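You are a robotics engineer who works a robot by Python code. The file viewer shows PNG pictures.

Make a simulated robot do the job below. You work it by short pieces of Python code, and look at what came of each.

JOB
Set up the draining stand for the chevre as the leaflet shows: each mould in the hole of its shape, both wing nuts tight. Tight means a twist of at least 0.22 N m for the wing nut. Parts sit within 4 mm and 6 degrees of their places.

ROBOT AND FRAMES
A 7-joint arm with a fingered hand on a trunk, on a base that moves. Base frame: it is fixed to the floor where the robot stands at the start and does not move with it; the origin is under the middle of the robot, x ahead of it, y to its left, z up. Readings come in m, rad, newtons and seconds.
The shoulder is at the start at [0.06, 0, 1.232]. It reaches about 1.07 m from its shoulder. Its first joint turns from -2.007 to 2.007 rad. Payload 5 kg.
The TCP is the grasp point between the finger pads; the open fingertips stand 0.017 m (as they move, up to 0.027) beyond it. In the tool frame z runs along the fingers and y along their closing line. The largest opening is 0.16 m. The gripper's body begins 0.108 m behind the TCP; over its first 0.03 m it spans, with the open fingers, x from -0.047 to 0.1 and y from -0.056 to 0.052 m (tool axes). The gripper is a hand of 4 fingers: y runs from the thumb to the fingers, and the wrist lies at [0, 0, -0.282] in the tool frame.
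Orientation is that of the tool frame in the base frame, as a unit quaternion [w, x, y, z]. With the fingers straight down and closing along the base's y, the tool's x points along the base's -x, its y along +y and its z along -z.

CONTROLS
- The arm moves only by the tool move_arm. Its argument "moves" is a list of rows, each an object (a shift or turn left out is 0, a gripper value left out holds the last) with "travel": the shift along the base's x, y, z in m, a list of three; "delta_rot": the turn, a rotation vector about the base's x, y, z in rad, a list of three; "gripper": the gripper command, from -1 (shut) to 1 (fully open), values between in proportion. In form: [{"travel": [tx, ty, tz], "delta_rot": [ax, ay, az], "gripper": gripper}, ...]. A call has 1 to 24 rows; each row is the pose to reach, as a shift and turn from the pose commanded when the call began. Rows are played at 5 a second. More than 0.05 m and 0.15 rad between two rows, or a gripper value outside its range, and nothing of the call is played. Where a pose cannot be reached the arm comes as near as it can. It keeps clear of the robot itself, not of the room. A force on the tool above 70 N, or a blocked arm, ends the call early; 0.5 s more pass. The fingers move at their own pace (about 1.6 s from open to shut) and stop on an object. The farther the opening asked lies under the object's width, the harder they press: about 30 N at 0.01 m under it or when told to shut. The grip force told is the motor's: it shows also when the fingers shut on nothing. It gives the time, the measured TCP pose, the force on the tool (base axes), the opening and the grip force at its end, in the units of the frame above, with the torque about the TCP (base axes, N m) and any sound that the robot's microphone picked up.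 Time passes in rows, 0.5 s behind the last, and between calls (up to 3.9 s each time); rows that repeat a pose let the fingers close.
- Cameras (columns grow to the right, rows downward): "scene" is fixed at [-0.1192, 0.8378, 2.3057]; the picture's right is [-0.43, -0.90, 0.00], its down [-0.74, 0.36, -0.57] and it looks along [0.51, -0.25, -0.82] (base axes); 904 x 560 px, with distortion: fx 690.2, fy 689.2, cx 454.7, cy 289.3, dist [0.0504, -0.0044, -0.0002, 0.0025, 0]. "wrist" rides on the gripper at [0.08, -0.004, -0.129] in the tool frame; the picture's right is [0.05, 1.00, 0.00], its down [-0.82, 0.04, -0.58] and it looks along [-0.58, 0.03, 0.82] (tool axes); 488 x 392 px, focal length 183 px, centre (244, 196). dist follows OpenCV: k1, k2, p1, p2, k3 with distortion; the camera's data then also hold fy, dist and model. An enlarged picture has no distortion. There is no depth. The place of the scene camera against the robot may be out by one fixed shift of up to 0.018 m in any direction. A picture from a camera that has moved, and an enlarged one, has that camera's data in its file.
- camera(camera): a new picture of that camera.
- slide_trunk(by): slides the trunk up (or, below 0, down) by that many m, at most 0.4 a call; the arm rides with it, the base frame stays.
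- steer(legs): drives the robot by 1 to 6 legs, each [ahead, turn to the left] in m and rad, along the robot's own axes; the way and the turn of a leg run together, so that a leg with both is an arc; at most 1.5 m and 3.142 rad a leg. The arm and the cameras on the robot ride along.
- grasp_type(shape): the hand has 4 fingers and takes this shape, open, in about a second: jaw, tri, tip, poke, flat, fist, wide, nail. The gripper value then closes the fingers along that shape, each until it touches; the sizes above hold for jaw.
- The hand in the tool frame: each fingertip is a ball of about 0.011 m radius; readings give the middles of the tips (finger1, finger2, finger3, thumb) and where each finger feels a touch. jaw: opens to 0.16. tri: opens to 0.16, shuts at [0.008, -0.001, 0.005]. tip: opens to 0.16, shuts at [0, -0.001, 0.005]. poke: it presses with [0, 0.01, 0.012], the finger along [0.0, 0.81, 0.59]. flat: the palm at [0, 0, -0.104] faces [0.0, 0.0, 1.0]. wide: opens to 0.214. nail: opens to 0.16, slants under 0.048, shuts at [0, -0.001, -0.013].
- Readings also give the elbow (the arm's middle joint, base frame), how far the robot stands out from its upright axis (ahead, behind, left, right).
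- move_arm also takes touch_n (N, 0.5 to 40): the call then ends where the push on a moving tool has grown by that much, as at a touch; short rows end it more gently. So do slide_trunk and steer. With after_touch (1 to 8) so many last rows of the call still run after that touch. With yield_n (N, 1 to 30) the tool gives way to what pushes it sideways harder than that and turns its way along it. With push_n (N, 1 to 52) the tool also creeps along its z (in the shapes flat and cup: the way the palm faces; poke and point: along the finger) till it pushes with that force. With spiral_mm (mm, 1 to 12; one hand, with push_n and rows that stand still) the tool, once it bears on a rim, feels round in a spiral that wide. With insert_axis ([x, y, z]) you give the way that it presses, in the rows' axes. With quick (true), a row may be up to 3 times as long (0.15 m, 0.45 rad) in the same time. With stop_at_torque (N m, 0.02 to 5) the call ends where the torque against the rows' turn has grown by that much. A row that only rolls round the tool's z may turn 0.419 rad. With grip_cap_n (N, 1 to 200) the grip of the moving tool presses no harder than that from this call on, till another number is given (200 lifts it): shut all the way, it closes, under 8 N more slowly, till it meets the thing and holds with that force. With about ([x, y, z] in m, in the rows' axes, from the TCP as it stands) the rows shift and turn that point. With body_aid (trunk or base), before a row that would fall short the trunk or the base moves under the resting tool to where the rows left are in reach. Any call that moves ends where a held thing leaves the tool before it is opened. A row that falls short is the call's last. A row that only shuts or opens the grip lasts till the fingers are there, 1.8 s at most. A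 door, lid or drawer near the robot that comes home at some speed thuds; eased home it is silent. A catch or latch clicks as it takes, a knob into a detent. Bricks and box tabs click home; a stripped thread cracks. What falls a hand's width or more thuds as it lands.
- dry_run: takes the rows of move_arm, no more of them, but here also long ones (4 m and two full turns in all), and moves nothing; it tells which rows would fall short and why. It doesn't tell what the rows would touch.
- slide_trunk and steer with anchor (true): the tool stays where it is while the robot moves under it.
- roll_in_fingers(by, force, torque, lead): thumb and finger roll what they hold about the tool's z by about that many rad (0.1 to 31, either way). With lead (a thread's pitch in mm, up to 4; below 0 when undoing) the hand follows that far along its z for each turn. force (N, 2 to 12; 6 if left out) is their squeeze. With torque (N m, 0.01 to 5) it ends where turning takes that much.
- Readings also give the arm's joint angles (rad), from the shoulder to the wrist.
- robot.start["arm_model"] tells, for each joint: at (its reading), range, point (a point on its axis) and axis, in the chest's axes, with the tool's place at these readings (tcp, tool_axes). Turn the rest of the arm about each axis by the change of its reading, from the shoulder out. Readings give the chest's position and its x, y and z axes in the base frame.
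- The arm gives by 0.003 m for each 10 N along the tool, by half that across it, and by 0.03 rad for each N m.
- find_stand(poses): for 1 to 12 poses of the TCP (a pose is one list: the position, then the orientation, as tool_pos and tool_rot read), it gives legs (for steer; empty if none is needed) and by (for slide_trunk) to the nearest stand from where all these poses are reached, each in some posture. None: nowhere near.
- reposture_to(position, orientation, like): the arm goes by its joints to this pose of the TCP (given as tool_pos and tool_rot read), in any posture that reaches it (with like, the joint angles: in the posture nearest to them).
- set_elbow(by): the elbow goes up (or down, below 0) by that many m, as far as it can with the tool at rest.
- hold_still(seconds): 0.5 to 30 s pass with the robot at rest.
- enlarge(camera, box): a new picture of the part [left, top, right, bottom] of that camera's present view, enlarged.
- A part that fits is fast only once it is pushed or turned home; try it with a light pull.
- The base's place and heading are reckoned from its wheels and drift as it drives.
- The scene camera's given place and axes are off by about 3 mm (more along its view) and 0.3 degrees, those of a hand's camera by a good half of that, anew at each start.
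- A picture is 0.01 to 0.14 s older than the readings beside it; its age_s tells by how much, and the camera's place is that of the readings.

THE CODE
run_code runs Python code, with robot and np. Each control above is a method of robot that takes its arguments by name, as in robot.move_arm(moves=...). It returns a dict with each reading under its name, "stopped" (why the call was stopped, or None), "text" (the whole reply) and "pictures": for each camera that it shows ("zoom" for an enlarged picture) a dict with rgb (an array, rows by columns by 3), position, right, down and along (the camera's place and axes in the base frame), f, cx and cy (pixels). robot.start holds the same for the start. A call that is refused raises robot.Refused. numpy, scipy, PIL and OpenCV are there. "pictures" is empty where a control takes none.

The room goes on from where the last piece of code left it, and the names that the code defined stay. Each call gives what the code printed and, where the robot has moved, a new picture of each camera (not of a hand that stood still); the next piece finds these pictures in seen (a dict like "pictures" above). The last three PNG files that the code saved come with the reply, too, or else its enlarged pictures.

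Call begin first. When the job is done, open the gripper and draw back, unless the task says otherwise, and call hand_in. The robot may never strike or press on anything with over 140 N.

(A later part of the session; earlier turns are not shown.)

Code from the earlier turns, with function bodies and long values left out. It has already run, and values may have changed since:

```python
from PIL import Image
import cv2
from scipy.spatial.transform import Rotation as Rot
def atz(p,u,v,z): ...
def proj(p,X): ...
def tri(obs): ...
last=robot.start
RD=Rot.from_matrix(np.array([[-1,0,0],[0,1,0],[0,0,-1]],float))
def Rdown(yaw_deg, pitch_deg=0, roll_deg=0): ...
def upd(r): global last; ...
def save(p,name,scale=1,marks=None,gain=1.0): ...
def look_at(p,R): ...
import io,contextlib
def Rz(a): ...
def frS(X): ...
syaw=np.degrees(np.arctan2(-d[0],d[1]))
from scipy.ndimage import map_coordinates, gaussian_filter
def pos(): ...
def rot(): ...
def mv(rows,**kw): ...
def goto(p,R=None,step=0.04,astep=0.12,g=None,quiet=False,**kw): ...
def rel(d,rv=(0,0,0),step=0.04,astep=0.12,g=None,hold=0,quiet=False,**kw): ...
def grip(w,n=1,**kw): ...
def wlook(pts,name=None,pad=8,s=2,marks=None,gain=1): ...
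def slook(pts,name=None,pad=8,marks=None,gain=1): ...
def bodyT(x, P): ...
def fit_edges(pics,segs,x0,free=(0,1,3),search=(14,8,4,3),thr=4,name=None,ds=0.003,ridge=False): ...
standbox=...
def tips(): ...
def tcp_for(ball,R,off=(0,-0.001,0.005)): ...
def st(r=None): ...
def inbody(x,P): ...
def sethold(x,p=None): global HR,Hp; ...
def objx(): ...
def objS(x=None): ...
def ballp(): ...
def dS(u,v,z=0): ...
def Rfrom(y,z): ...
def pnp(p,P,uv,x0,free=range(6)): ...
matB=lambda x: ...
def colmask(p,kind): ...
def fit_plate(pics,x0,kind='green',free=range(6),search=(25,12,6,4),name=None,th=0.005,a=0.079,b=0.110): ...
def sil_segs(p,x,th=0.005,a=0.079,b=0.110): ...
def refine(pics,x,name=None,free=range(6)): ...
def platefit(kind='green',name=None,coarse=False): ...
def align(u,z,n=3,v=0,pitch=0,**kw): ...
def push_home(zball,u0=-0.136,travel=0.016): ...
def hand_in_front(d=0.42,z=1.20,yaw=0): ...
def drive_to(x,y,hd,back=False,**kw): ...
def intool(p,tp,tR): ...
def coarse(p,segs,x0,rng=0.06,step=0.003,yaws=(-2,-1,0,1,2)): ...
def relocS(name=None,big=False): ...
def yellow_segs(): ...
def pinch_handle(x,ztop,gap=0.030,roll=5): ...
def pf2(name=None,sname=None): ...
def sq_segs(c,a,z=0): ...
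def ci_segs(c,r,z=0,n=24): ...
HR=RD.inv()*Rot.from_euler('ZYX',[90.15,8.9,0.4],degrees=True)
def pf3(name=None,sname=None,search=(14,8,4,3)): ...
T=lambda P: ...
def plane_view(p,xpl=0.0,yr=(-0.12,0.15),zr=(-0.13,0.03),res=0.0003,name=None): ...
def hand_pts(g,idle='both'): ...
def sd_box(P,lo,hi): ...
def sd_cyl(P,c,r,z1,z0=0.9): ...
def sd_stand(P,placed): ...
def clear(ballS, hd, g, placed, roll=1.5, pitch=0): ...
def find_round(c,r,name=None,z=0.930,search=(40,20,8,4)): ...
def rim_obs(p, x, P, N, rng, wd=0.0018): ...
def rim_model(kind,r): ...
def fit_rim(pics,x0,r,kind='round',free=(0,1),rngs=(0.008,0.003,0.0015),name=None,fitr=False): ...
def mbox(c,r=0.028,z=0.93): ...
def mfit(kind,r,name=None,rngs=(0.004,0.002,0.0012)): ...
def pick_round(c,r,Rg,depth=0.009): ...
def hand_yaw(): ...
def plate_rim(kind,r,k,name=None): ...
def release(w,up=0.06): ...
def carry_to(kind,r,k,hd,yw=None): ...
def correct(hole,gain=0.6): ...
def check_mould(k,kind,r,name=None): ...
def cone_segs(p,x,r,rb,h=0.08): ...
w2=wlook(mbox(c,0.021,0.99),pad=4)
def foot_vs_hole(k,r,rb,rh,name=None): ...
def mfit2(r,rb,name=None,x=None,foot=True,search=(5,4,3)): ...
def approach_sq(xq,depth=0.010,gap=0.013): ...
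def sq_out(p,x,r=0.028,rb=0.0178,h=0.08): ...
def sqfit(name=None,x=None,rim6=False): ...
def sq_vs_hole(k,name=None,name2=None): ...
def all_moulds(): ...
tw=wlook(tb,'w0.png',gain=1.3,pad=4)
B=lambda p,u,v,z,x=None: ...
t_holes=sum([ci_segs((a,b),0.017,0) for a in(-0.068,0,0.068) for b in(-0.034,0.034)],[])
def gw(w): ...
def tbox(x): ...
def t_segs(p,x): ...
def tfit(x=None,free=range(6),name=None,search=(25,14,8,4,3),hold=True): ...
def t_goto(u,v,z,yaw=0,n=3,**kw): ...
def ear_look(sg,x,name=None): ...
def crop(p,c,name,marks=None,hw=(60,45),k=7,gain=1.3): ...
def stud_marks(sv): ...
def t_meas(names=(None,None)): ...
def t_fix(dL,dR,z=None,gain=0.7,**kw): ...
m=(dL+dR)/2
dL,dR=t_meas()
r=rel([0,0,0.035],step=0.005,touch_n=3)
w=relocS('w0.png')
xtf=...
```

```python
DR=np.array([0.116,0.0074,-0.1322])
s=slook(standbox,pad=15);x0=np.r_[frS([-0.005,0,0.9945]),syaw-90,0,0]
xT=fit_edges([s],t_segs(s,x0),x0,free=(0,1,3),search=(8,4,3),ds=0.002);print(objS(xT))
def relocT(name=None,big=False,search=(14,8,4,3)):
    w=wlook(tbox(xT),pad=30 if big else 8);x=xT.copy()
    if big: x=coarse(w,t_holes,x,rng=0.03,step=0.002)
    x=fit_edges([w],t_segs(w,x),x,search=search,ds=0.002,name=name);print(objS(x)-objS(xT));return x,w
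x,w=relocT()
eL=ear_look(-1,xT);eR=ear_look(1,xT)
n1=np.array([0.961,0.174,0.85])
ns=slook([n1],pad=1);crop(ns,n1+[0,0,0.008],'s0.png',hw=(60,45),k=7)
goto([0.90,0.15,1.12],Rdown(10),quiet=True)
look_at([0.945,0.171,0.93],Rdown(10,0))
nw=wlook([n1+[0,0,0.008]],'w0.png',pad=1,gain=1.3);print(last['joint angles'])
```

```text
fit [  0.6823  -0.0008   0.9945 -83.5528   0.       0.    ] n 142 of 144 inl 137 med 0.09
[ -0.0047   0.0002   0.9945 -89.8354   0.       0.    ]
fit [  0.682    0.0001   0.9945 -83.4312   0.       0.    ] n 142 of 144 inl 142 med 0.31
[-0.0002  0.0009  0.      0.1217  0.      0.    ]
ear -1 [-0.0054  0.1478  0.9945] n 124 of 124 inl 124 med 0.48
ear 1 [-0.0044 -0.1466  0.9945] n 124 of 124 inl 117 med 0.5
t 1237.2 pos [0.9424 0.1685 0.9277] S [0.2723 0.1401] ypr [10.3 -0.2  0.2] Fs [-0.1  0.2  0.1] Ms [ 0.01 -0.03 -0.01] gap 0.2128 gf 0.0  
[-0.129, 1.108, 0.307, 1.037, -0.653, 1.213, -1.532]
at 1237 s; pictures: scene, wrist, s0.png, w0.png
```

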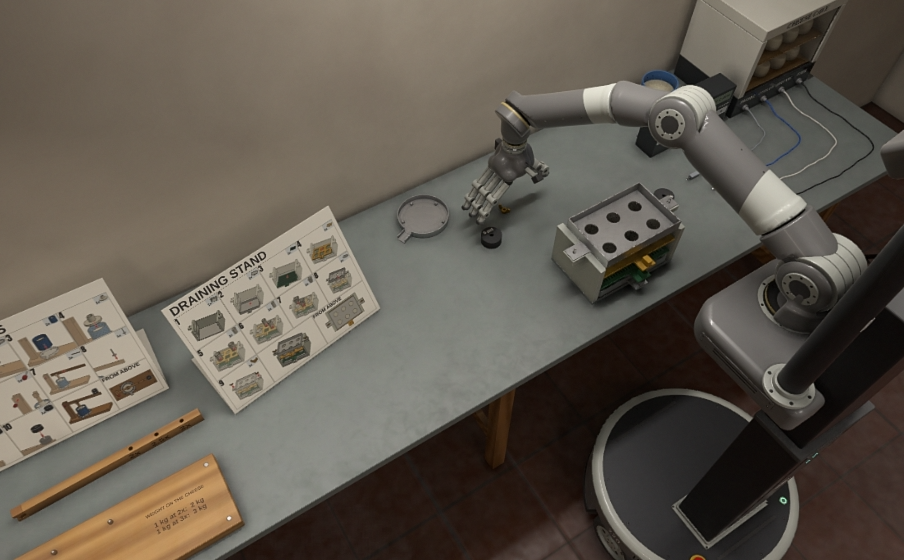

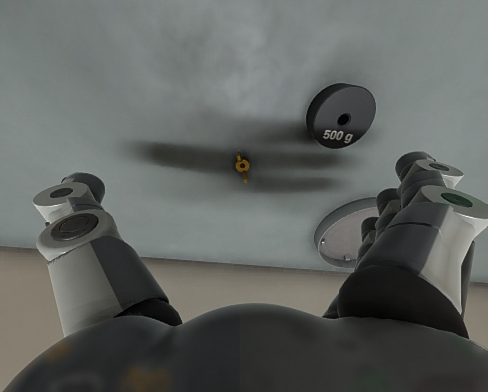

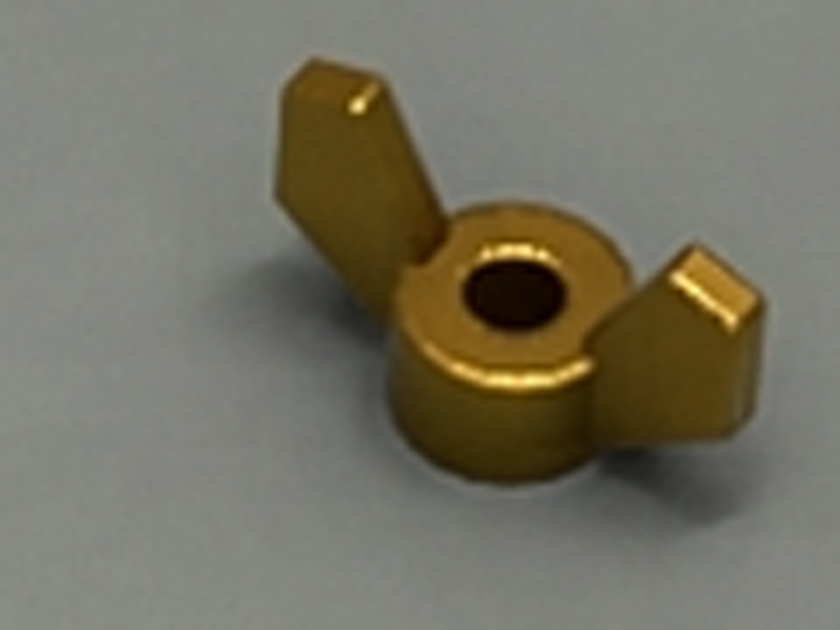

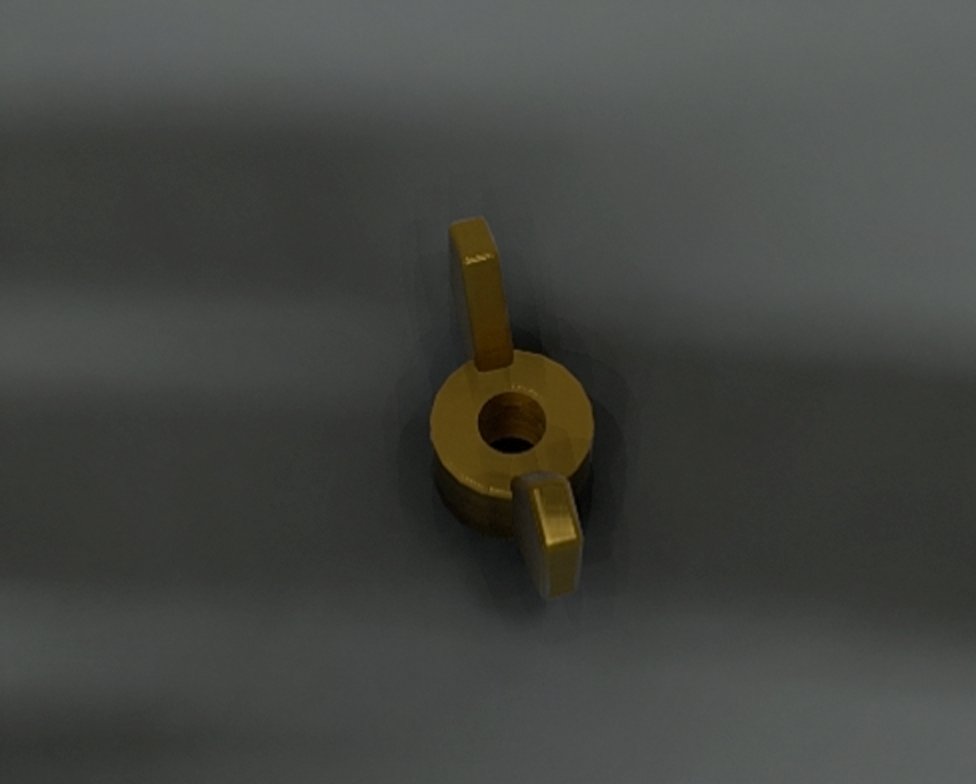

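```python
uv=proj(ns,(n1+[0,0,0.008])[None])[0];j0=int(uv[0])-60;i0=int(uv[1])-45
C=lambda a,b:(ns,j0+a/7,i0+b/7)
F={'hub':((515,292),(512,422)),'farTo':((305,68),(467,220)),'farTi':((370,88),(480,259)),'nearTi':((685,255),(548,482)),'nearTo':((750,312),(563,542)),'nearLo':((745,425),(562,594))}
X={k:tri([C(*a),(nw,*b)]) for k,(a,b) in F.items()}
for k,v in X.items():print(k,v[0],np.round(v[1][0],4),'rel',v[0]-X['hub'][0],np.hypot(*(v[0]-X['hub'][0])[:2]).round(4))
zh=X['hub'][0][2];print('hub d',np.linalg.norm(atz(nw,431,422,zh)-atz(nw,593,422,zh)),'hole',np.linalg.norm(atz(nw,478,422,zh)-atz(nw,546,422,zh)),'wing t',np.linalg.norm(atz(nw,463,260,zh+0.01)-atz(nw,496,256,zh+0.01)))
d=X['farTo'][0]-X['nearTo'][0];print(np.degrees(np.arctan2(d[1],d[0])))
for z in(0.85,0.851,0.852): print(z,np.hypot(*(atz(*C(510,483),z)-X['hub'][0])[:2]))
print(robot.start['arm_model'])
```

```text
hub [0.9555 0.1703 0.8639] 0.0003 rel [0. 0. 0.] 0.0
farTo [0.9705 0.1782 0.8742] 0.0004 rel [0.015  0.008  0.0103] 0.017
farTi [0.966  0.1759 0.8755] 0.0006 rel [0.0105 0.0056 0.0116] 0.0119
nearTi [0.9446 0.1645 0.876 ] 0.0002 rel [-0.0109 -0.0057  0.0121] 0.0123
nearTo [0.9401 0.1621 0.8739] 0.0001 rel [-0.0153 -0.0082  0.01  ] 0.0174
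nearLo [0.9398 0.1619 0.8631] 0.0001 rel [-0.0156 -0.0084 -0.0009] 0.0177
hub d 0.0154760168894164 hole 0.006496105852914956 wing t 0.0031668963529978785
28.00101111444597
0.85 0.00395550058562636
0.851 0.004818905231372669
0.852 0.005683855863782978
{'at': [1.40988, 0.21537, 0.66637, 1.8874, -0.50737, 1.2816, -2.61241], 'range': [[-1.95477, 1.95477], [-0.31416, 2.70526], [-2.56563, 2.56563], [0.03491, 2.56563], [-2.86234, 2.86234], [-2.86234, 2.86234], [-3.00197, 3.00197]], 'point': [[0.06, 0.0001, -0.0999], [0.06, 0.0001, 0.0001], [0.0639, -0.0244, 0.1134], [0.1022, -0.1076, 0.3714], [0.1988, -0.1942, 0.3476], [0.3822, -0.344, 0.2236], [0.3822, -0.344, 0.1536]], 'axis': [[0.0, 0.0, -1.0], [0.9871, 0.1602, 0.0], [0.0342, -0.211, 0.9769], [0.6792, 0.722, 0.1321], [0.6861, -0.5605, -0.4639], [0.7475, 0.4368, -0.5005], [-0.0002, -0.0004, -1.0]], 'slides': [False, False, False, False, False, False, False], 'tcp': [0.3822, -0.3441, -0.0581], 'tool_axes': [[-1.0, 0.0002, 0.0002], [0.0002, 1.0, -0.0004], [-0.0002, -0.0004, -1.0]]}
at 1237 s; pictures: none, as the robot has not moved
```

```python
from scipy.optimize import minimize
NP=dict(R=0.008,H=0.010,t=0.0032,ri=0.0065,rt=0.0124,zt=0.012,ro=0.018,zo=0.010,zl=-0.001,zb=-0.009)
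def nut_parts(P=None):
    P=P or NP;t=np.arange(28)*2*np.pi/28
    hub=np.array([[P['R']*np.cos(a),P['R']*np.sin(a),z] for a in t for z in(0,-P['H'])])
    prof=[(P['ri'],0),(P['rt'],P['zt']),(P['ro'],P['zo']),(P['ro'],P['zl']),(P['ri'],P['zb'])]
    return [hub]+[np.array([[s*r,y,z] for r,z in prof for y in(-P['t']/2,P['t']/2)]) for s in(-1,1)]
def brass(p):
    im=gaussian_filter(p['rgb'].astype(float),(0.8,0.8,0));c=(im[...,0]-im[...,2])/(im.sum(-1)+25)
    return np.clip((c-0.12)/0.12,0,1)
def nut_prep(p,x,occ=None):
    uv=proj(p,bodyT(x,np.array([[i*0.026,j*0.026,z] for i in(-1,1) for j in(-1,1) for z in(-0.016,0.018)])))
    lo=np.maximum(uv.min(0),0).astype(int);hi=np.minimum(uv.max(0),p['rgb'].shape[1::-1]).astype(int)
    k=260/max(hi-lo);m=cv2.resize(brass(p)[lo[1]:hi[1],lo[0]:hi[0]],None,fx=k,fy=k,interpolation=cv2.INTER_LINEAR if k>1 else cv2.INTER_AREA)
    kk=np.array(m.shape[::-1])/(hi-lo);W=np.ones_like(m)
    if occ is not None:
        for S in occ:
            c=(proj(p,S[None,:3])[0]-lo)*kk;rr=np.linalg.norm((proj(p,(S[:3]+np.array(p['right'])*S[3])[None])[0]-lo)*kk-c);cv2.circle(W,(int(c[0]),int(c[1])),int(rr),0,-1)
    return p,lo,kk,m,W
def nut_render(D,x,P=None):
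    p,lo,kk,m,W=D;im=np.zeros(m.shape,np.uint8)
    for V in nut_parts(P):
        uv=(proj(p,bodyT(x,V))-lo)*kk-0.5;h=cv2.convexHull((uv*16).astype(np.int32));cv2.fillConvexPoly(im,h,255,cv2.LINE_AA,4)
    return im/255.
def nut_cost(Ds,x,P=None,bl=1.5):
    c=0
    for D in Ds:
        d=nut_render(D,x,P)-D[3];d=np.where(d>0,d*D[4],d);d=cv2.GaussianBlur(d,(0,0),bl);c+=(d**2).sum()
    return c
def nut_show(Ds,x,name):
    out=[]
    for D in Ds:
        p,lo,kk,m,W=D;hi=(lo+np.array(m.shape[::-1])/kk).round().astype(int);im=cv2.resize(np.clip(p['rgb'][lo[1]:hi[1],lo[0]:hi[0]]*1.5,0,255).astype(np.uint8),(m.shape[1]*3,m.shape[0]*3),interpolation=cv2.INTER_CUBIC)
        for V in nut_parts():
            uv=(proj(p,bodyT(x,V))-lo)*kk*3-0.5;h=cv2.convexHull((uv*16).astype(np.int32));cv2.polylines(im,[h],True,(0,255,0),1,cv2.LINE_AA,4)
        out.append(np.pad(im,((0,790-im.shape[0]),(0,0),(0,0))))
    Image.fromarray(np.hstack(out)).save(name)
def nut_fit(pics,x0,free=(0,1,3),occ=None,name=None,yaws=None,quiet=False):
    x=np.array(x0,float);free=list(free);Ds=[nut_prep(p,x,occ) for p in pics];scl=np.array([1e-3]*3+[4.]*3)[free]
    def f(y,bl):
        z=x.copy();z[free]=x[free]+y*scl;return nut_cost(Ds,z,None,bl)
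    if yaws is not None:
        x[3]=min(yaws,key=lambda a:nut_cost(Ds,np.r_[x[:3],a,x[4:]],None,4))
    for bl,st_ in((6,2.0),(1.5,0.5)):
        n=len(free);s=minimize(f,np.zeros(n),args=(bl,),method='Nelder-Mead',options=dict(initial_simplex=np.vstack([np.zeros(n),np.eye(n)*st_]),xatol=0.02,fatol=0.5,maxfev=600));x[free]=x[free]+s.x*scl
    if not quiet: print('nut',np.round(x,4),'cost/area',round(s.fun/sum(D[3].sum() for D in Ds),3))
    if name: nut_show(Ds,x,name)
    return x
xa=nut_fit([ns],[0.958,0.169,0.860,28,0,0]);xb=nut_fit([nw],[0.958,0.170,0.860,28,0,0],free=(0,1,2,3))
keys=list(NP);Da,Db=nut_prep(ns,xa),nut_prep(nw,xb)
def fP(y):
    P={k:NP[k]+y[i]*1e-3 for i,k in enumerate(keys)};o=y[len(keys):]
    return nut_cost([Da],xa+np.r_[o[0]*1e-3,o[1]*1e-3,P['H']-0.010,o[5]*4,0,0],P)+nut_cost([Db],xb+np.r_[o[2:5]*1e-3,o[6]*4,0,0],P)
n=len(keys)+7;s=minimize(fP,np.zeros(n),method='Powell',options=dict(xtol=0.02,ftol=1e-3,maxfev=3000))
NP={k:round(NP[k]+s.x[i]*1e-3,4) for i,k in enumerate(keys)};print(NP,s.fun)
xa=nut_fit([ns],[0.958,0.169,0.85+NP['H'],28,0,0],name='s0.png');xb=nut_fit([nw],xb,free=(0,1,2,3),name='w0.png')
```

```text
nut [ 0.9588  0.1687  0.86   26.5771  0.      0.    ] cost/area 0.042
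nut [ 0.9668  0.1724  0.8421 28.6385  0.      0.    ] cost/area 0.054
{'R': 0.008, 'H': 0.0086, 't': 0.0025, 'ri': 0.0057, 'rt': 0.0122, 'zt': 0.0118, 'ro': 0.0175, 'zo': 0.0108, 'zl': -0.0004, 'zb': -0.0094} 276.45253469980406
nut [ 0.9593  0.1682  0.8586 27.9988  0.      0.    ] cost/area 0.009
nut [ 0.9633  0.1716  0.8487 28.6784  0.      0.    ] cost/area 0.047
at 1237 s; pictures: s0.png, w0.png
```

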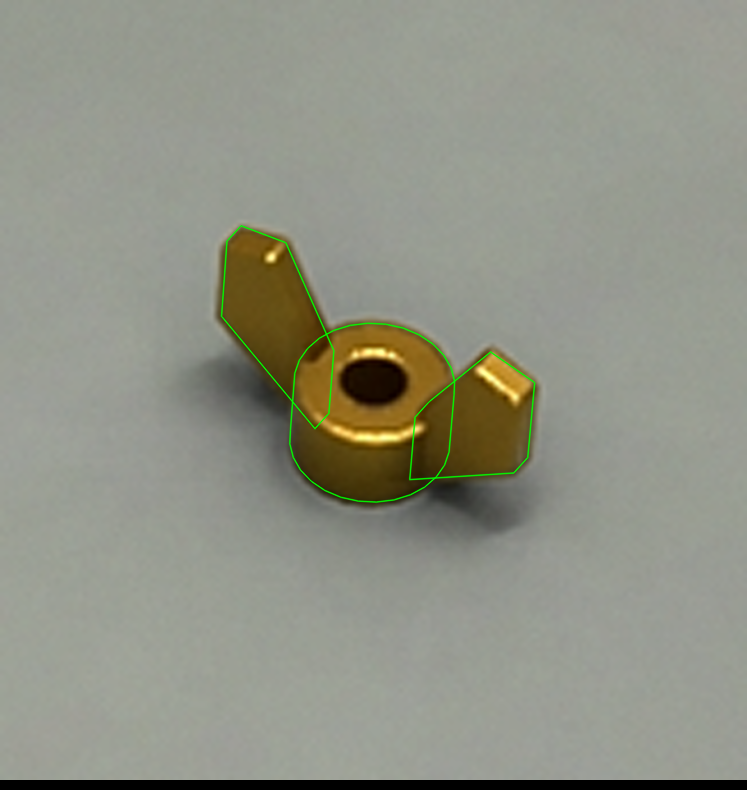

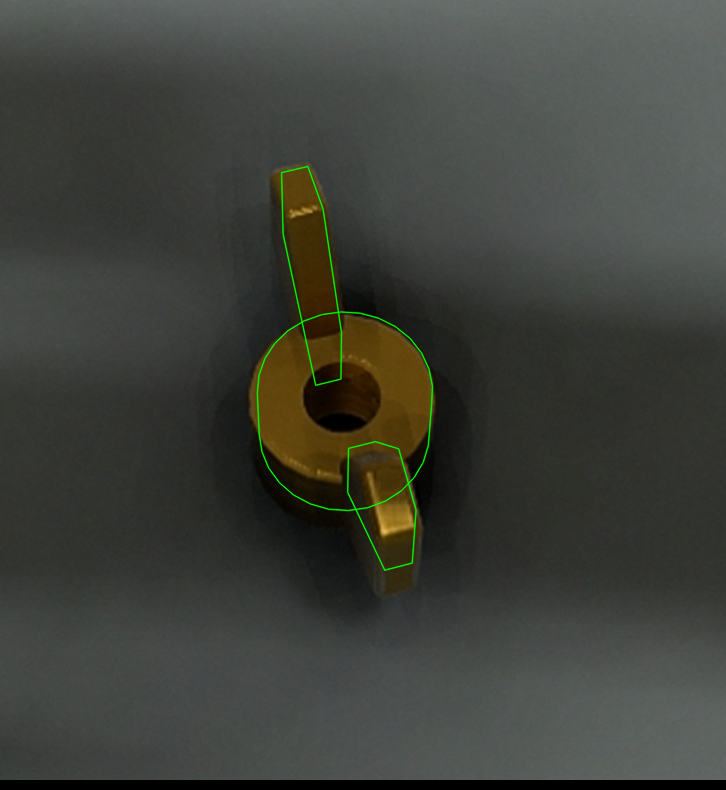

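```python
def brass(p):
    im=gaussian_filter(p['rgb'].astype(float),(0.6,0.6,0));c=(im[...,0]-im[...,2])/(im.sum(-1)+8)
    return np.clip((c-0.07)/0.10,0,1)
NP=dict(R=0.008,H=0.009,t=0.003,ri=0.0062,rt=0.0122,zt=0.012,ro=0.0178,zo=0.0105,zl=-0.0006,zb=-0.0085)
xa=nut_fit([ns],[0.958,0.169,0.859,28,0,0]);xb=nut_fit([nw],[0.958,0.170,0.859,28,0,0],free=(0,1,2,3),name='w1.png')
xn=nut_fit([nw],[0.958,0.170,0.859,28,0,0])
goto(np.r_[pos()[:2],1.0],quiet=True)
upd(robot.grasp_type(shape='tip'));grip(0.028,n=2)
goto([0.93,0.16,1.03],Rdown(-70),quiet=True)
Rg=Rdown(xn[3]-180,0,1.0)
goto(tcp_for([xn[0],xn[1],1.0],Rg),Rg,quiet=True)
look_at(tcp_for([xn[0],xn[1],0.90],Rg),Rg)
def nlook(x): return wlook([x[:3]],pad=1)
w=nlook(xn);xn=nut_fit([w],xn,name='w0.png');print(inbody(xn,ballp()),last['joint angles'])
```

```text
nut [ 0.9591  0.1683  0.859  28.0397  0.      0.    ] cost/area 0.007
nut [ 0.9585  0.1707  0.8571 27.8674  0.      0.    ] cost/area 0.016
nut [ 0.9577  0.1705  0.859  27.8616  0.      0.    ] cost/area 0.017
t 1241.8 pos [0.9435 0.1693 0.9996] S [0.2735 0.1408] ypr [10.3 -0.4  0.2] Fs [ 0.1  0.  -0. ] Ms [0.01 0.01 0.  ] gap 0.0266 gf 0.1  
t 1249.0 pos [0.9594 0.1688 0.9033] S [0.2893 0.1385] ypr [-151.6    0.1    1.1] Fs [0.1 0.4 0.2] Ms [-0.04  0.   -0.03] gap 0.0278 gf 0.0  
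nut [ 0.9557  0.1679  0.859  27.98    0.      0.    ] cost/area 0.017
[ 0.0037 -0.      0.0393] [-0.367, 1.185, -0.192, 0.918, -0.159, 1.234, 1.059]
at 1249 s; pictures: scene, wrist, w1.png, w0.png
```

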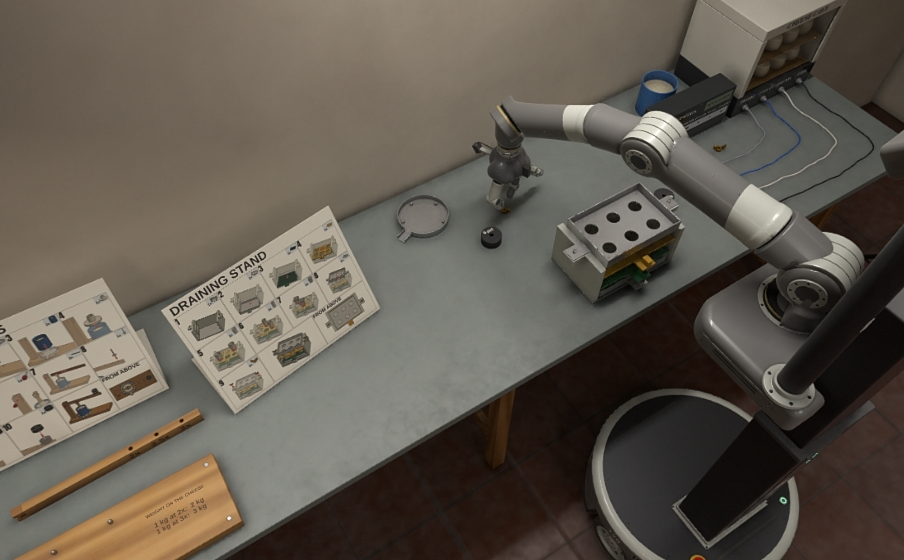

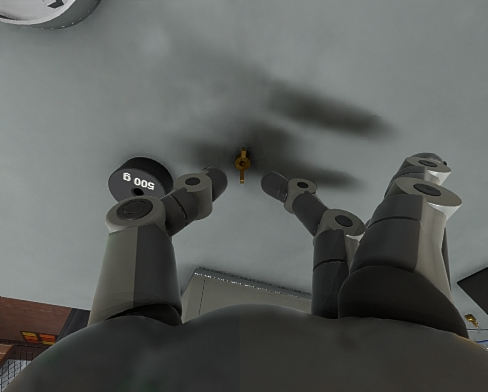

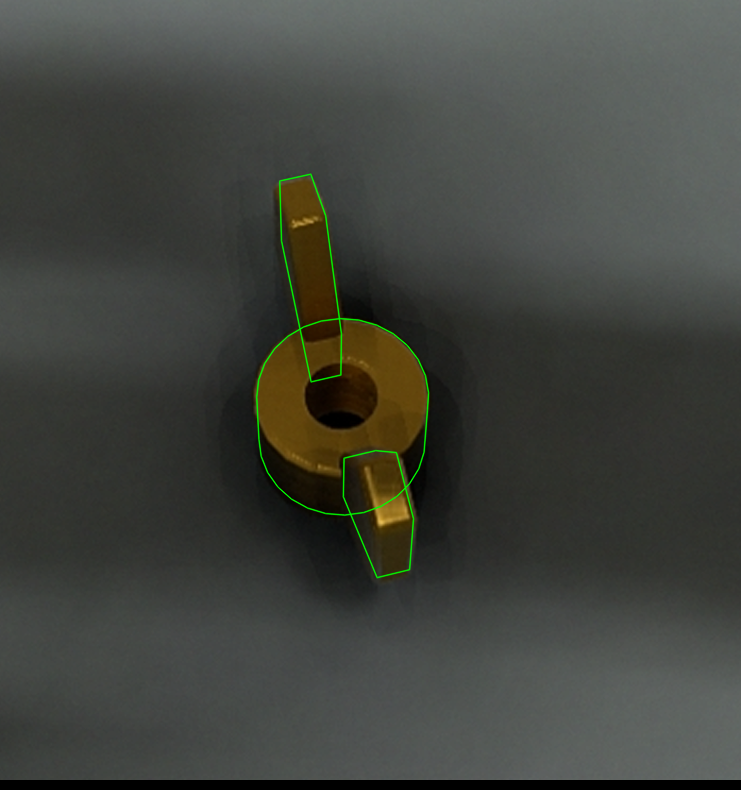

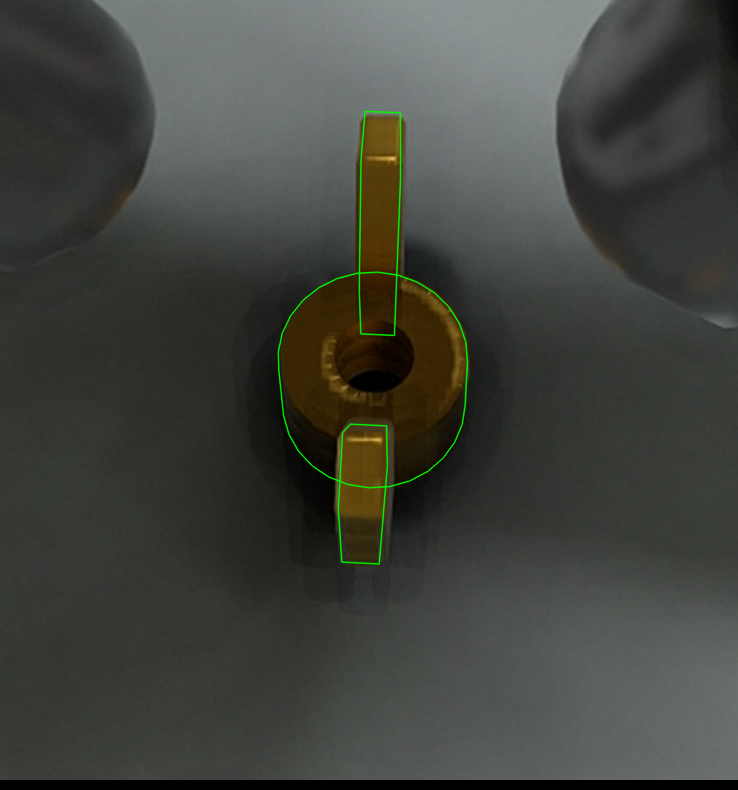

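```python
for nm,p in(('w',w),('nw',nw),('tw',tw),('w2',w2)):
    print(nm,p['tR'].inv().apply(p['position']-p['tp']),p['tR'].inv().apply(p['along']),p['tR'].inv().apply(p['right']))
```

```text
w [ 0.0787 -0.0046 -0.1285] [-0.5787  0.0292  0.8151] [-0.0525 -0.9986 -0.0016]
nw [ 0.0818 -0.0039 -0.1281] [-0.5797  0.0297  0.8143] [-0.0551 -0.9984 -0.0029]
tw [ 0.081  -0.0037 -0.1299] [-0.5802  0.0287  0.8139] [-0.0516 -0.9987 -0.0017]
w2 [ 0.0802 -0.0044 -0.1289] [-0.5772  0.0298  0.816 ] [-0.054  -0.9985 -0.0018]
at 1249 s; pictures: none, as the robot has not moved
```

```python
pics_=[w,nw,tw,w2,w0] if 'w0' in globals() and isinstance(w0,dict) and 'tp' in w0 else [w,nw,tw,w2]
CP=np.mean([p['tR'].inv().apply(p['position']-p['tp']) for p in pics_],0)
CR=Rot.from_matrix([np.stack([p['tR'].inv().apply(p[k]) for k in('right','down','along')],1) for p in pics_]).mean();print(CP)
_wlook=wlook
def fixcam(q):
    M=(q['tR']*CR).as_matrix();q['position']=q['tp']+q['tR'].apply(CP);q['right'],q['down'],q['along']=M[:,0],M[:,1],M[:,2];return q
def wlook(pts,name=None,pad=8,s=2,marks=None,gain=1):
    q=fixcam(_wlook(pts,None,pad,s))
    if name: save(q,name,marks=marks,gain=gain)
    return q
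w=nlook(xn);xn=nut_fit([w],xn,free=(0,1,2,3));e=inbody(xn,ballp());print(e)
rel(Rz(xn[3]).apply([-e[0],-e[1],0.014-e[2]]),step=0.005,touch_n=3,quiet=True)
xn2=xn.copy();w=nlook(xn);xn=nut_fit([w],xn,free=(0,1,2,3));e=inbody(xn,ballp());print(e)
r=rel(Rz(xn[3]).apply([-e[0],-e[1],0]),quiet=True)
r=rel([0,0,-0.014],step=0.001,touch_n=2.5)
w=nlook(xn);xn=nut_fit([w],xn,free=(0,1,2,3),name='w0.png');e=inbody(xn,ballp());print(e,tips())
slook([xn[:3]],'s0.png',pad=1,gain=1.4)
```

```text
[ 0.0804 -0.0041 -0.1289]
nut [ 0.957   0.168   0.8585 28.0353  0.      0.    ] cost/area 0.015
[0.0024 0.0005 0.0398]
nut [ 0.9565  0.1689  0.8591 28.2504  0.      0.    ] cost/area 0.015
[0.0002 0.0013 0.0154]
t 1254.2 pos [0.9568 0.1693 0.869 ] S [0.2867 0.1393] ypr [-151.8    0.1    1.1] Fs [ 0.2 -0.6  1.3] Ms [0.02 0.02 0.03] gap 0.0275 gf 0.0 STOP: stopped in row 12: the force on the tool changed by as much as was asked; the commanded pose now lies on the row's line, as far along as the tool got {'touch': [None, None, None, [-0.001, -0.0288, 0.0196]], 'stopped in row 12': "the force on the tool changed by as much as was asked; the commanded pose now lies on the row's line, as far along as the tool got"}
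nut [ 0.9564  0.1694  0.8593 28.3187  0.      0.    ] cost/area 0.021
[0.0003 0.0006 0.0046] [[1.0413 0.0761 0.8843]
 [0.9675 0.1487 0.8633]
 [0.9879 0.0481 0.8832]
 [0.9447 0.1922 0.8639]]
at 1254 s; pictures: scene, wrist, w0.png, s0.png
```

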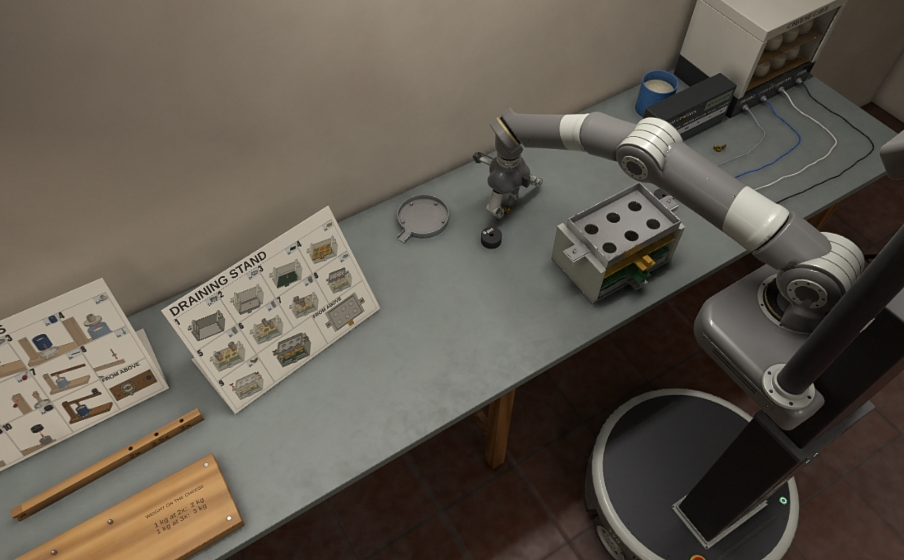

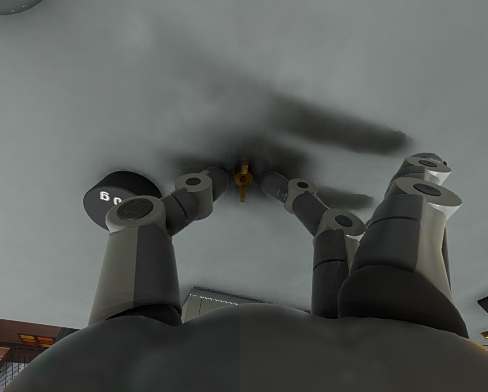

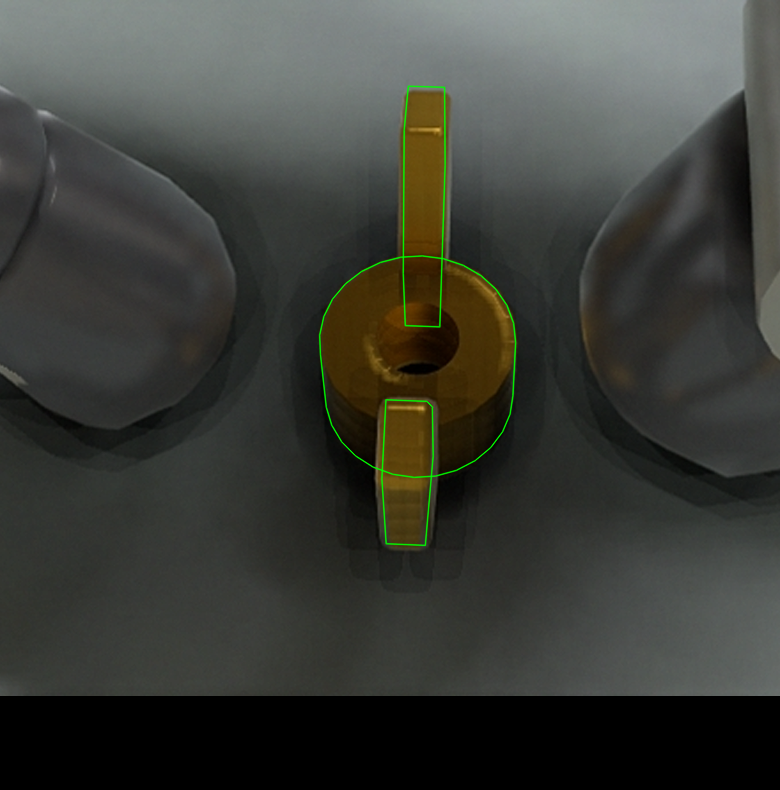

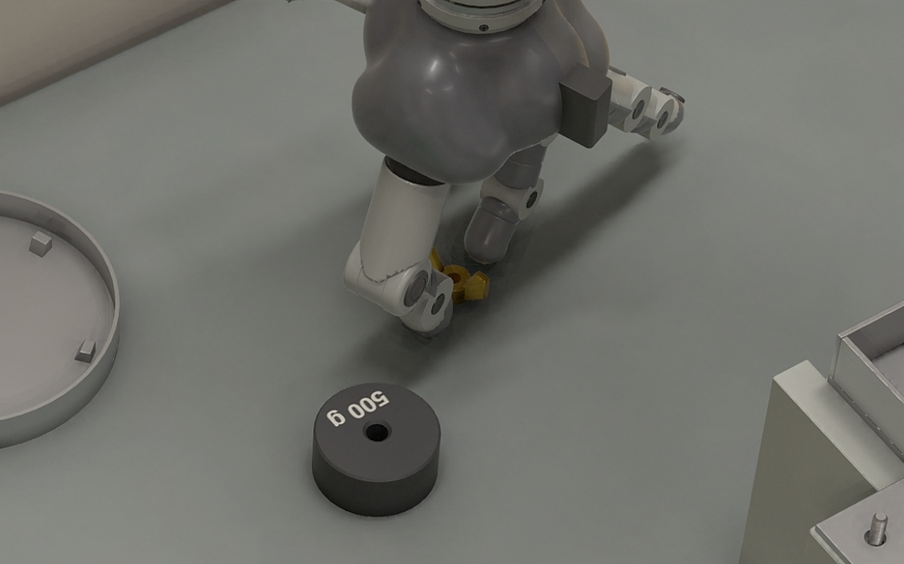

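```python
def nfit(name=None,free=range(6),x=None):
    x=objx() if x is None else x;w=nlook(x);T_=tips();occ=[np.r_[T_[1],0.0115],np.r_[T_[3],0.0125]]
    x=nut_fit([w],x,free=free,occ=occ,name=name,quiet=True)
    with contextlib.redirect_stdout(io.StringIO()): sethold(x)
    print('nut',x,'ball',inbody(x,ballp()),'rel hand',np.round((RD*HR).as_euler('ZYX',degrees=True),1));return x
grip(0.019,grip_cap_n=6);grip(0.008,n=3,grip_cap_n=6);print(np.array(last['fingertips']))
x=nfit(x=xn,free=(0,1,2,3))
rel([0,0,0.005],step=0.001,hold=2);x=nfit('w0.png');print(np.array(last['fingertips']))
slook([xn[:3]],'s0.png',pad=1,gain=1.4)
```

```text
t 1255.3 pos [0.9565 0.1691 0.8691] S [0.2864 0.1391] ypr [-151.6    0.1    1.2] Fs [-0.  -0.1  0.6] Ms [-0.01  0.01 -0.01] gap 0.0184 gf 0.0  
t 1256.8 pos [0.9565 0.169  0.8694] S [0.2864 0.139 ] ypr [-151.6    0.1    1.2] Fs [-0.3  0.   0.7] Ms [-0.   -0.01  0.03] gap 0.0123 gf 2.7  {'touch': [None, [0.0023, 0.0071, 0.0105], None, [0.0022, -0.0088, 0.0093]]}
[[ 0.0303  0.1095 -0.0022]
 [ 0.0009  0.0144  0.0058]
 [-0.0302  0.1101 -0.0031]
 [ 0.0003 -0.018   0.0044]]
nut [ 0.9642  0.1744  0.8741 29.9005  0.      0.    ] ball [-0.0094  0.0001 -0.0097] rel hand [-178.5    0.     1.2]
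t 1258.6 pos [0.9584 0.1674 0.8739] S [0.2881 0.1372] ypr [-151.6    0.1    1.2] Fs [ 0.1 -0.   0.1] Ms [ 0.03 -0.    0.01] gap 0.0092 gf 3.8 STOP: stopped in row 7: the held thing left the tool; the commanded pose is now the measured one {'stopped in row 7': 'the held thing left the tool; the commanded pose is now the measured one'}
nut [ 0.9596  0.1684  0.8592 29.2525 -1.3367  0.9128] ball [-0.0013  0.0007  0.0097] rel hand [-179.1   -1.3    2.1]
[[ 0.0296  0.1185 -0.0089]
 [-0.0008  0.0109  0.0043]
 [-0.0309  0.1172 -0.0079]
 [ 0.0006 -0.0153  0.0038]]
at 1259 s; pictures: scene, wrist, w0.png, s0.png
```

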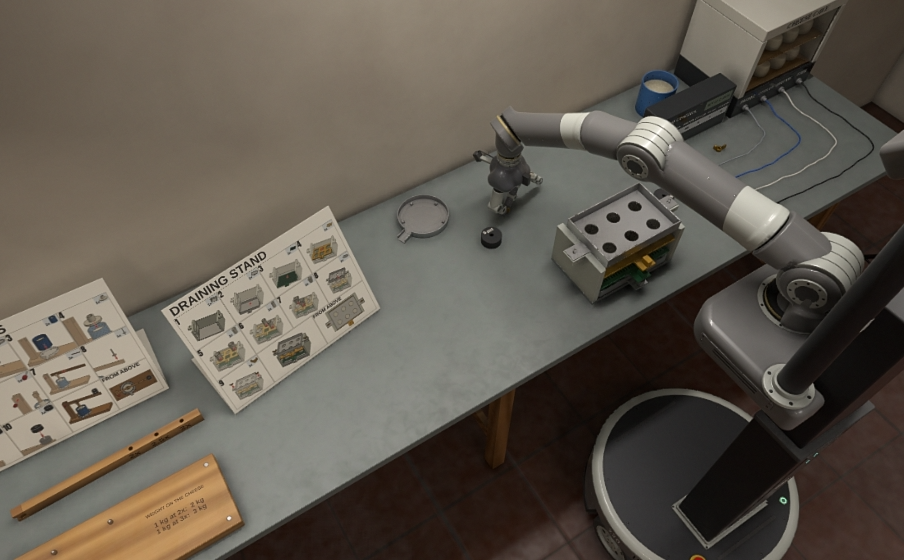

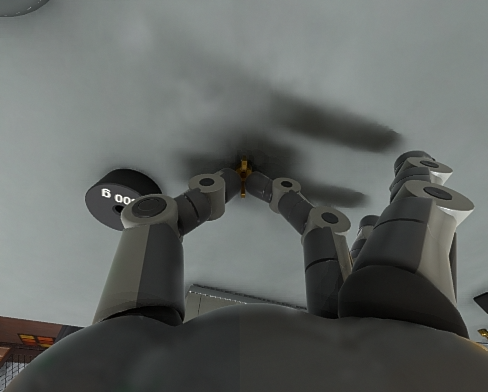

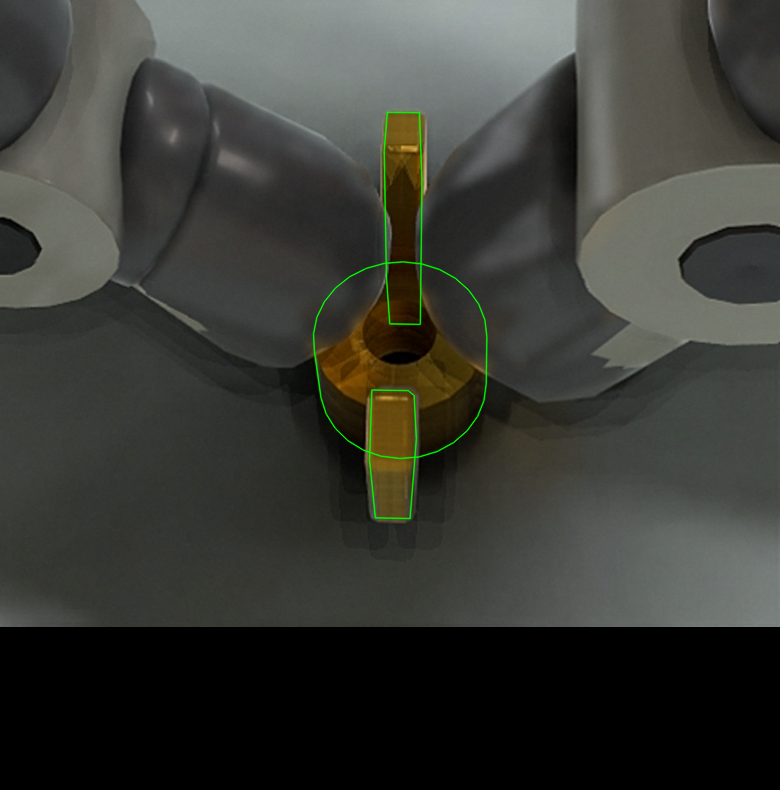

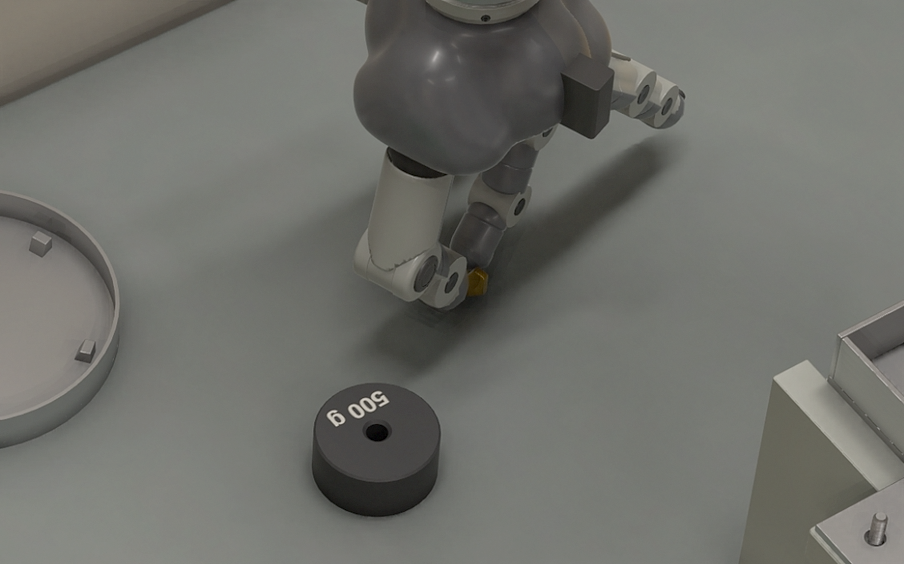

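```python
NP['t']=0.0036
grip(0.020,n=2,grip_cap_n=200)
w=nlook(xn);xn=nut_fit([w],[0.958,0.1685,0.859,29,0,0],free=(0,1,2,3));e=inbody(xn,ballp());print(e)
PW=np.array([-0.0138,0,0.0065])
rv=np.radians([0,0,((xn[3]-180-hand_yaw()+180)%360-180)])
rel(Rz(xn[3]).apply(PW-e),rv,step=0.003,touch_n=3)
w=nlook(xn);xn=nut_fit([w],xn,free=(0,1,2,3),name='w0.png');e=inbody(xn,ballp());print(e,hand_yaw())
```

```text
t 1259.5 pos [0.9583 0.1675 0.8738] S [0.288  0.1373] ypr [-151.6    0.1    1.2] Fs [-0.1 -0.   0.1] Ms [-0.01 -0.01  0.01] gap 0.0198 gf 0.1  
nut [ 0.9591  0.1683  0.8589 29.1568  0.      0.    ] cost/area 0.043
[-0.0012  0.0006  0.0099]
t 1260.8 pos [0.9464 0.161  0.8716] S [0.2755 0.1322] ypr [-150.8    0.     1.2] Fs [-0.6  0.7 -0.7] Ms [-0.   -0.01  0.03] gap 0.0197 gf 0.2  
nut [ 0.9576  0.1687  0.8592 29.1164  0.      0.    ] cost/area 0.024
[-0.0135 -0.0004  0.0074] -150.8080155502352
at 1261 s; pictures: scene, wrist, w0.png
```

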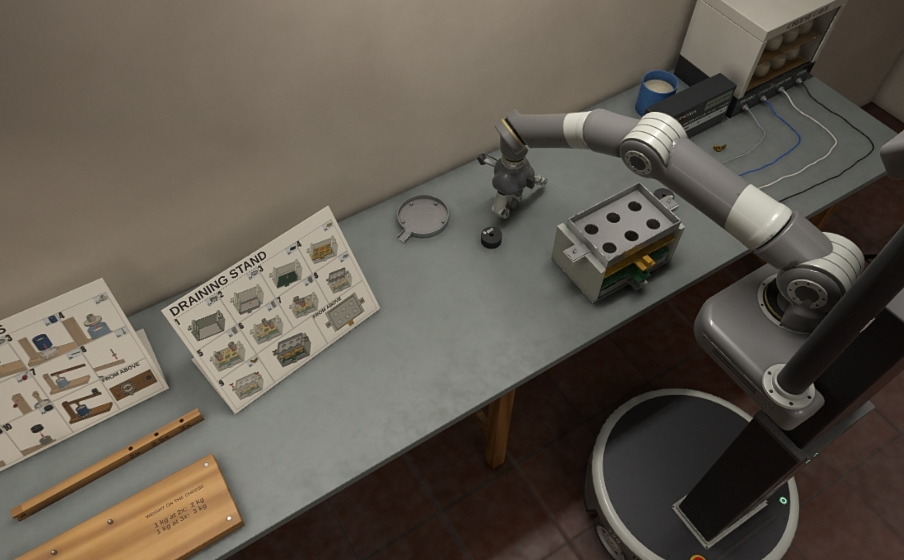

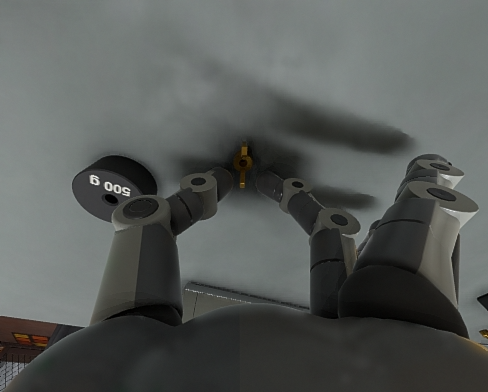

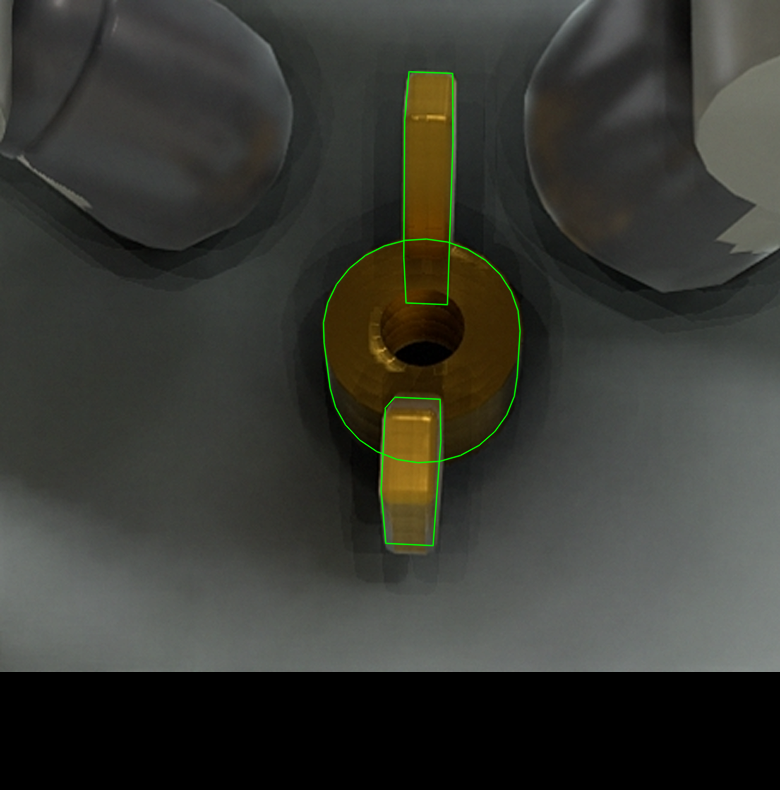

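```python
rel([0,0,-0.0008],rot().apply([-np.radians(1.3),0,0]),quiet=True);st()
grip(0.008,grip_cap_n=20);grip(0.0,n=3,grip_cap_n=20);print(np.array(last['fingertips']))
def nfit(name=None,free=range(6),x=None):
    x=objx() if x is None else x;w=nlook(x);T_=tips();occ=[np.r_[T_[1],0.0115],np.r_[T_[3],0.0125]]
    x=nut_fit([w],x,free=free,occ=occ,name=name,quiet=True)
    with contextlib.redirect_stdout(io.StringIO()): sethold(x)
    print('nut',x,'ball',inbody(x,ballp()),'rel hand',np.round((RD*HR).as_euler('ZYX',degrees=True),1));return x
x=nfit(x=xn,free=(0,1,3,4,5))
rel([0,0,0.006],step=0.001,hold=2);x=nfit('w0.png');print(np.array(last['fingertips']))
slook([xn[:3]],'s0.png',pad=1,gain=1.4)
```

```text
t 1261.5 pos [0.9487 0.1609 0.8699] S [0.2777 0.1318] ypr [-150.8    0.3    2.2] Fs [-0.7  0.6  0.2] Ms [0.   0.04 0.01] gap 0.0201 gf 0.1  {'touch': [None, None, None, [-0.0047, -0.0247, 0.0186]]}
t 1262.6 pos [0.9486 0.1611 0.8698] S [0.2777 0.1321] ypr [-150.8    0.2    2.3] Fs [0.1 0.  0.3] Ms [0.01 0.02 0.02] gap 0.0074 gf 2.7  {'touch': [None, [0.0, 0.0009, 0.0039], None, [0.0004, -0.003, 0.0023]]}
t 1263.6 pos [0.9486 0.1612 0.8697] S [0.2777 0.1322] ypr [-150.8    0.2    2.3] Fs [0.3 0.5 0.4] Ms [ 0.02 -0.01 -0.01] gap 0.0062 gf 19.9  {'touch': [None, [0.0, 0.0008, 0.0033], None, [0.0007, -0.003, 0.0026]]}
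[[ 0.0303  0.0967  0.0038]
 [-0.0002  0.0087  0.0043]
 [-0.0295  0.0978  0.0031]
 [-0.0004 -0.0137  0.003 ]]
nut [ 0.9599  0.1677  0.8592 29.5696 -0.3254  1.9518] ball [-0.013   0.0009  0.0056] rel hand [-179.6   -0.1    4.3]
t 1265.3 pos [0.9471 0.161  0.8768] S [0.2762 0.1321] ypr [-150.8    0.2    2.3] Fs [ 0.1 -0.2 -0.2] Ms [-0.02  0.    0.01] gap 0.0062 gf 20.0  {'touch': [None, [-0.0003, 0.0016, 0.0027], None, [0.0006, -0.0031, 0.0032]]}
nut [ 0.9587  0.1677  0.8665 29.6983  1.9091  1.3415] ball [-0.0135  0.0009  0.0048] rel hand [-179.4    2.1    3.7]
[[ 0.0303  0.0952  0.0038]
 [-0.0002  0.0087  0.0043]
 [-0.0303  0.0964  0.0043]
 [-0.0004 -0.0137  0.003 ]]
at 1265 s; pictures: scene, wrist, w0.png, s0.png
```

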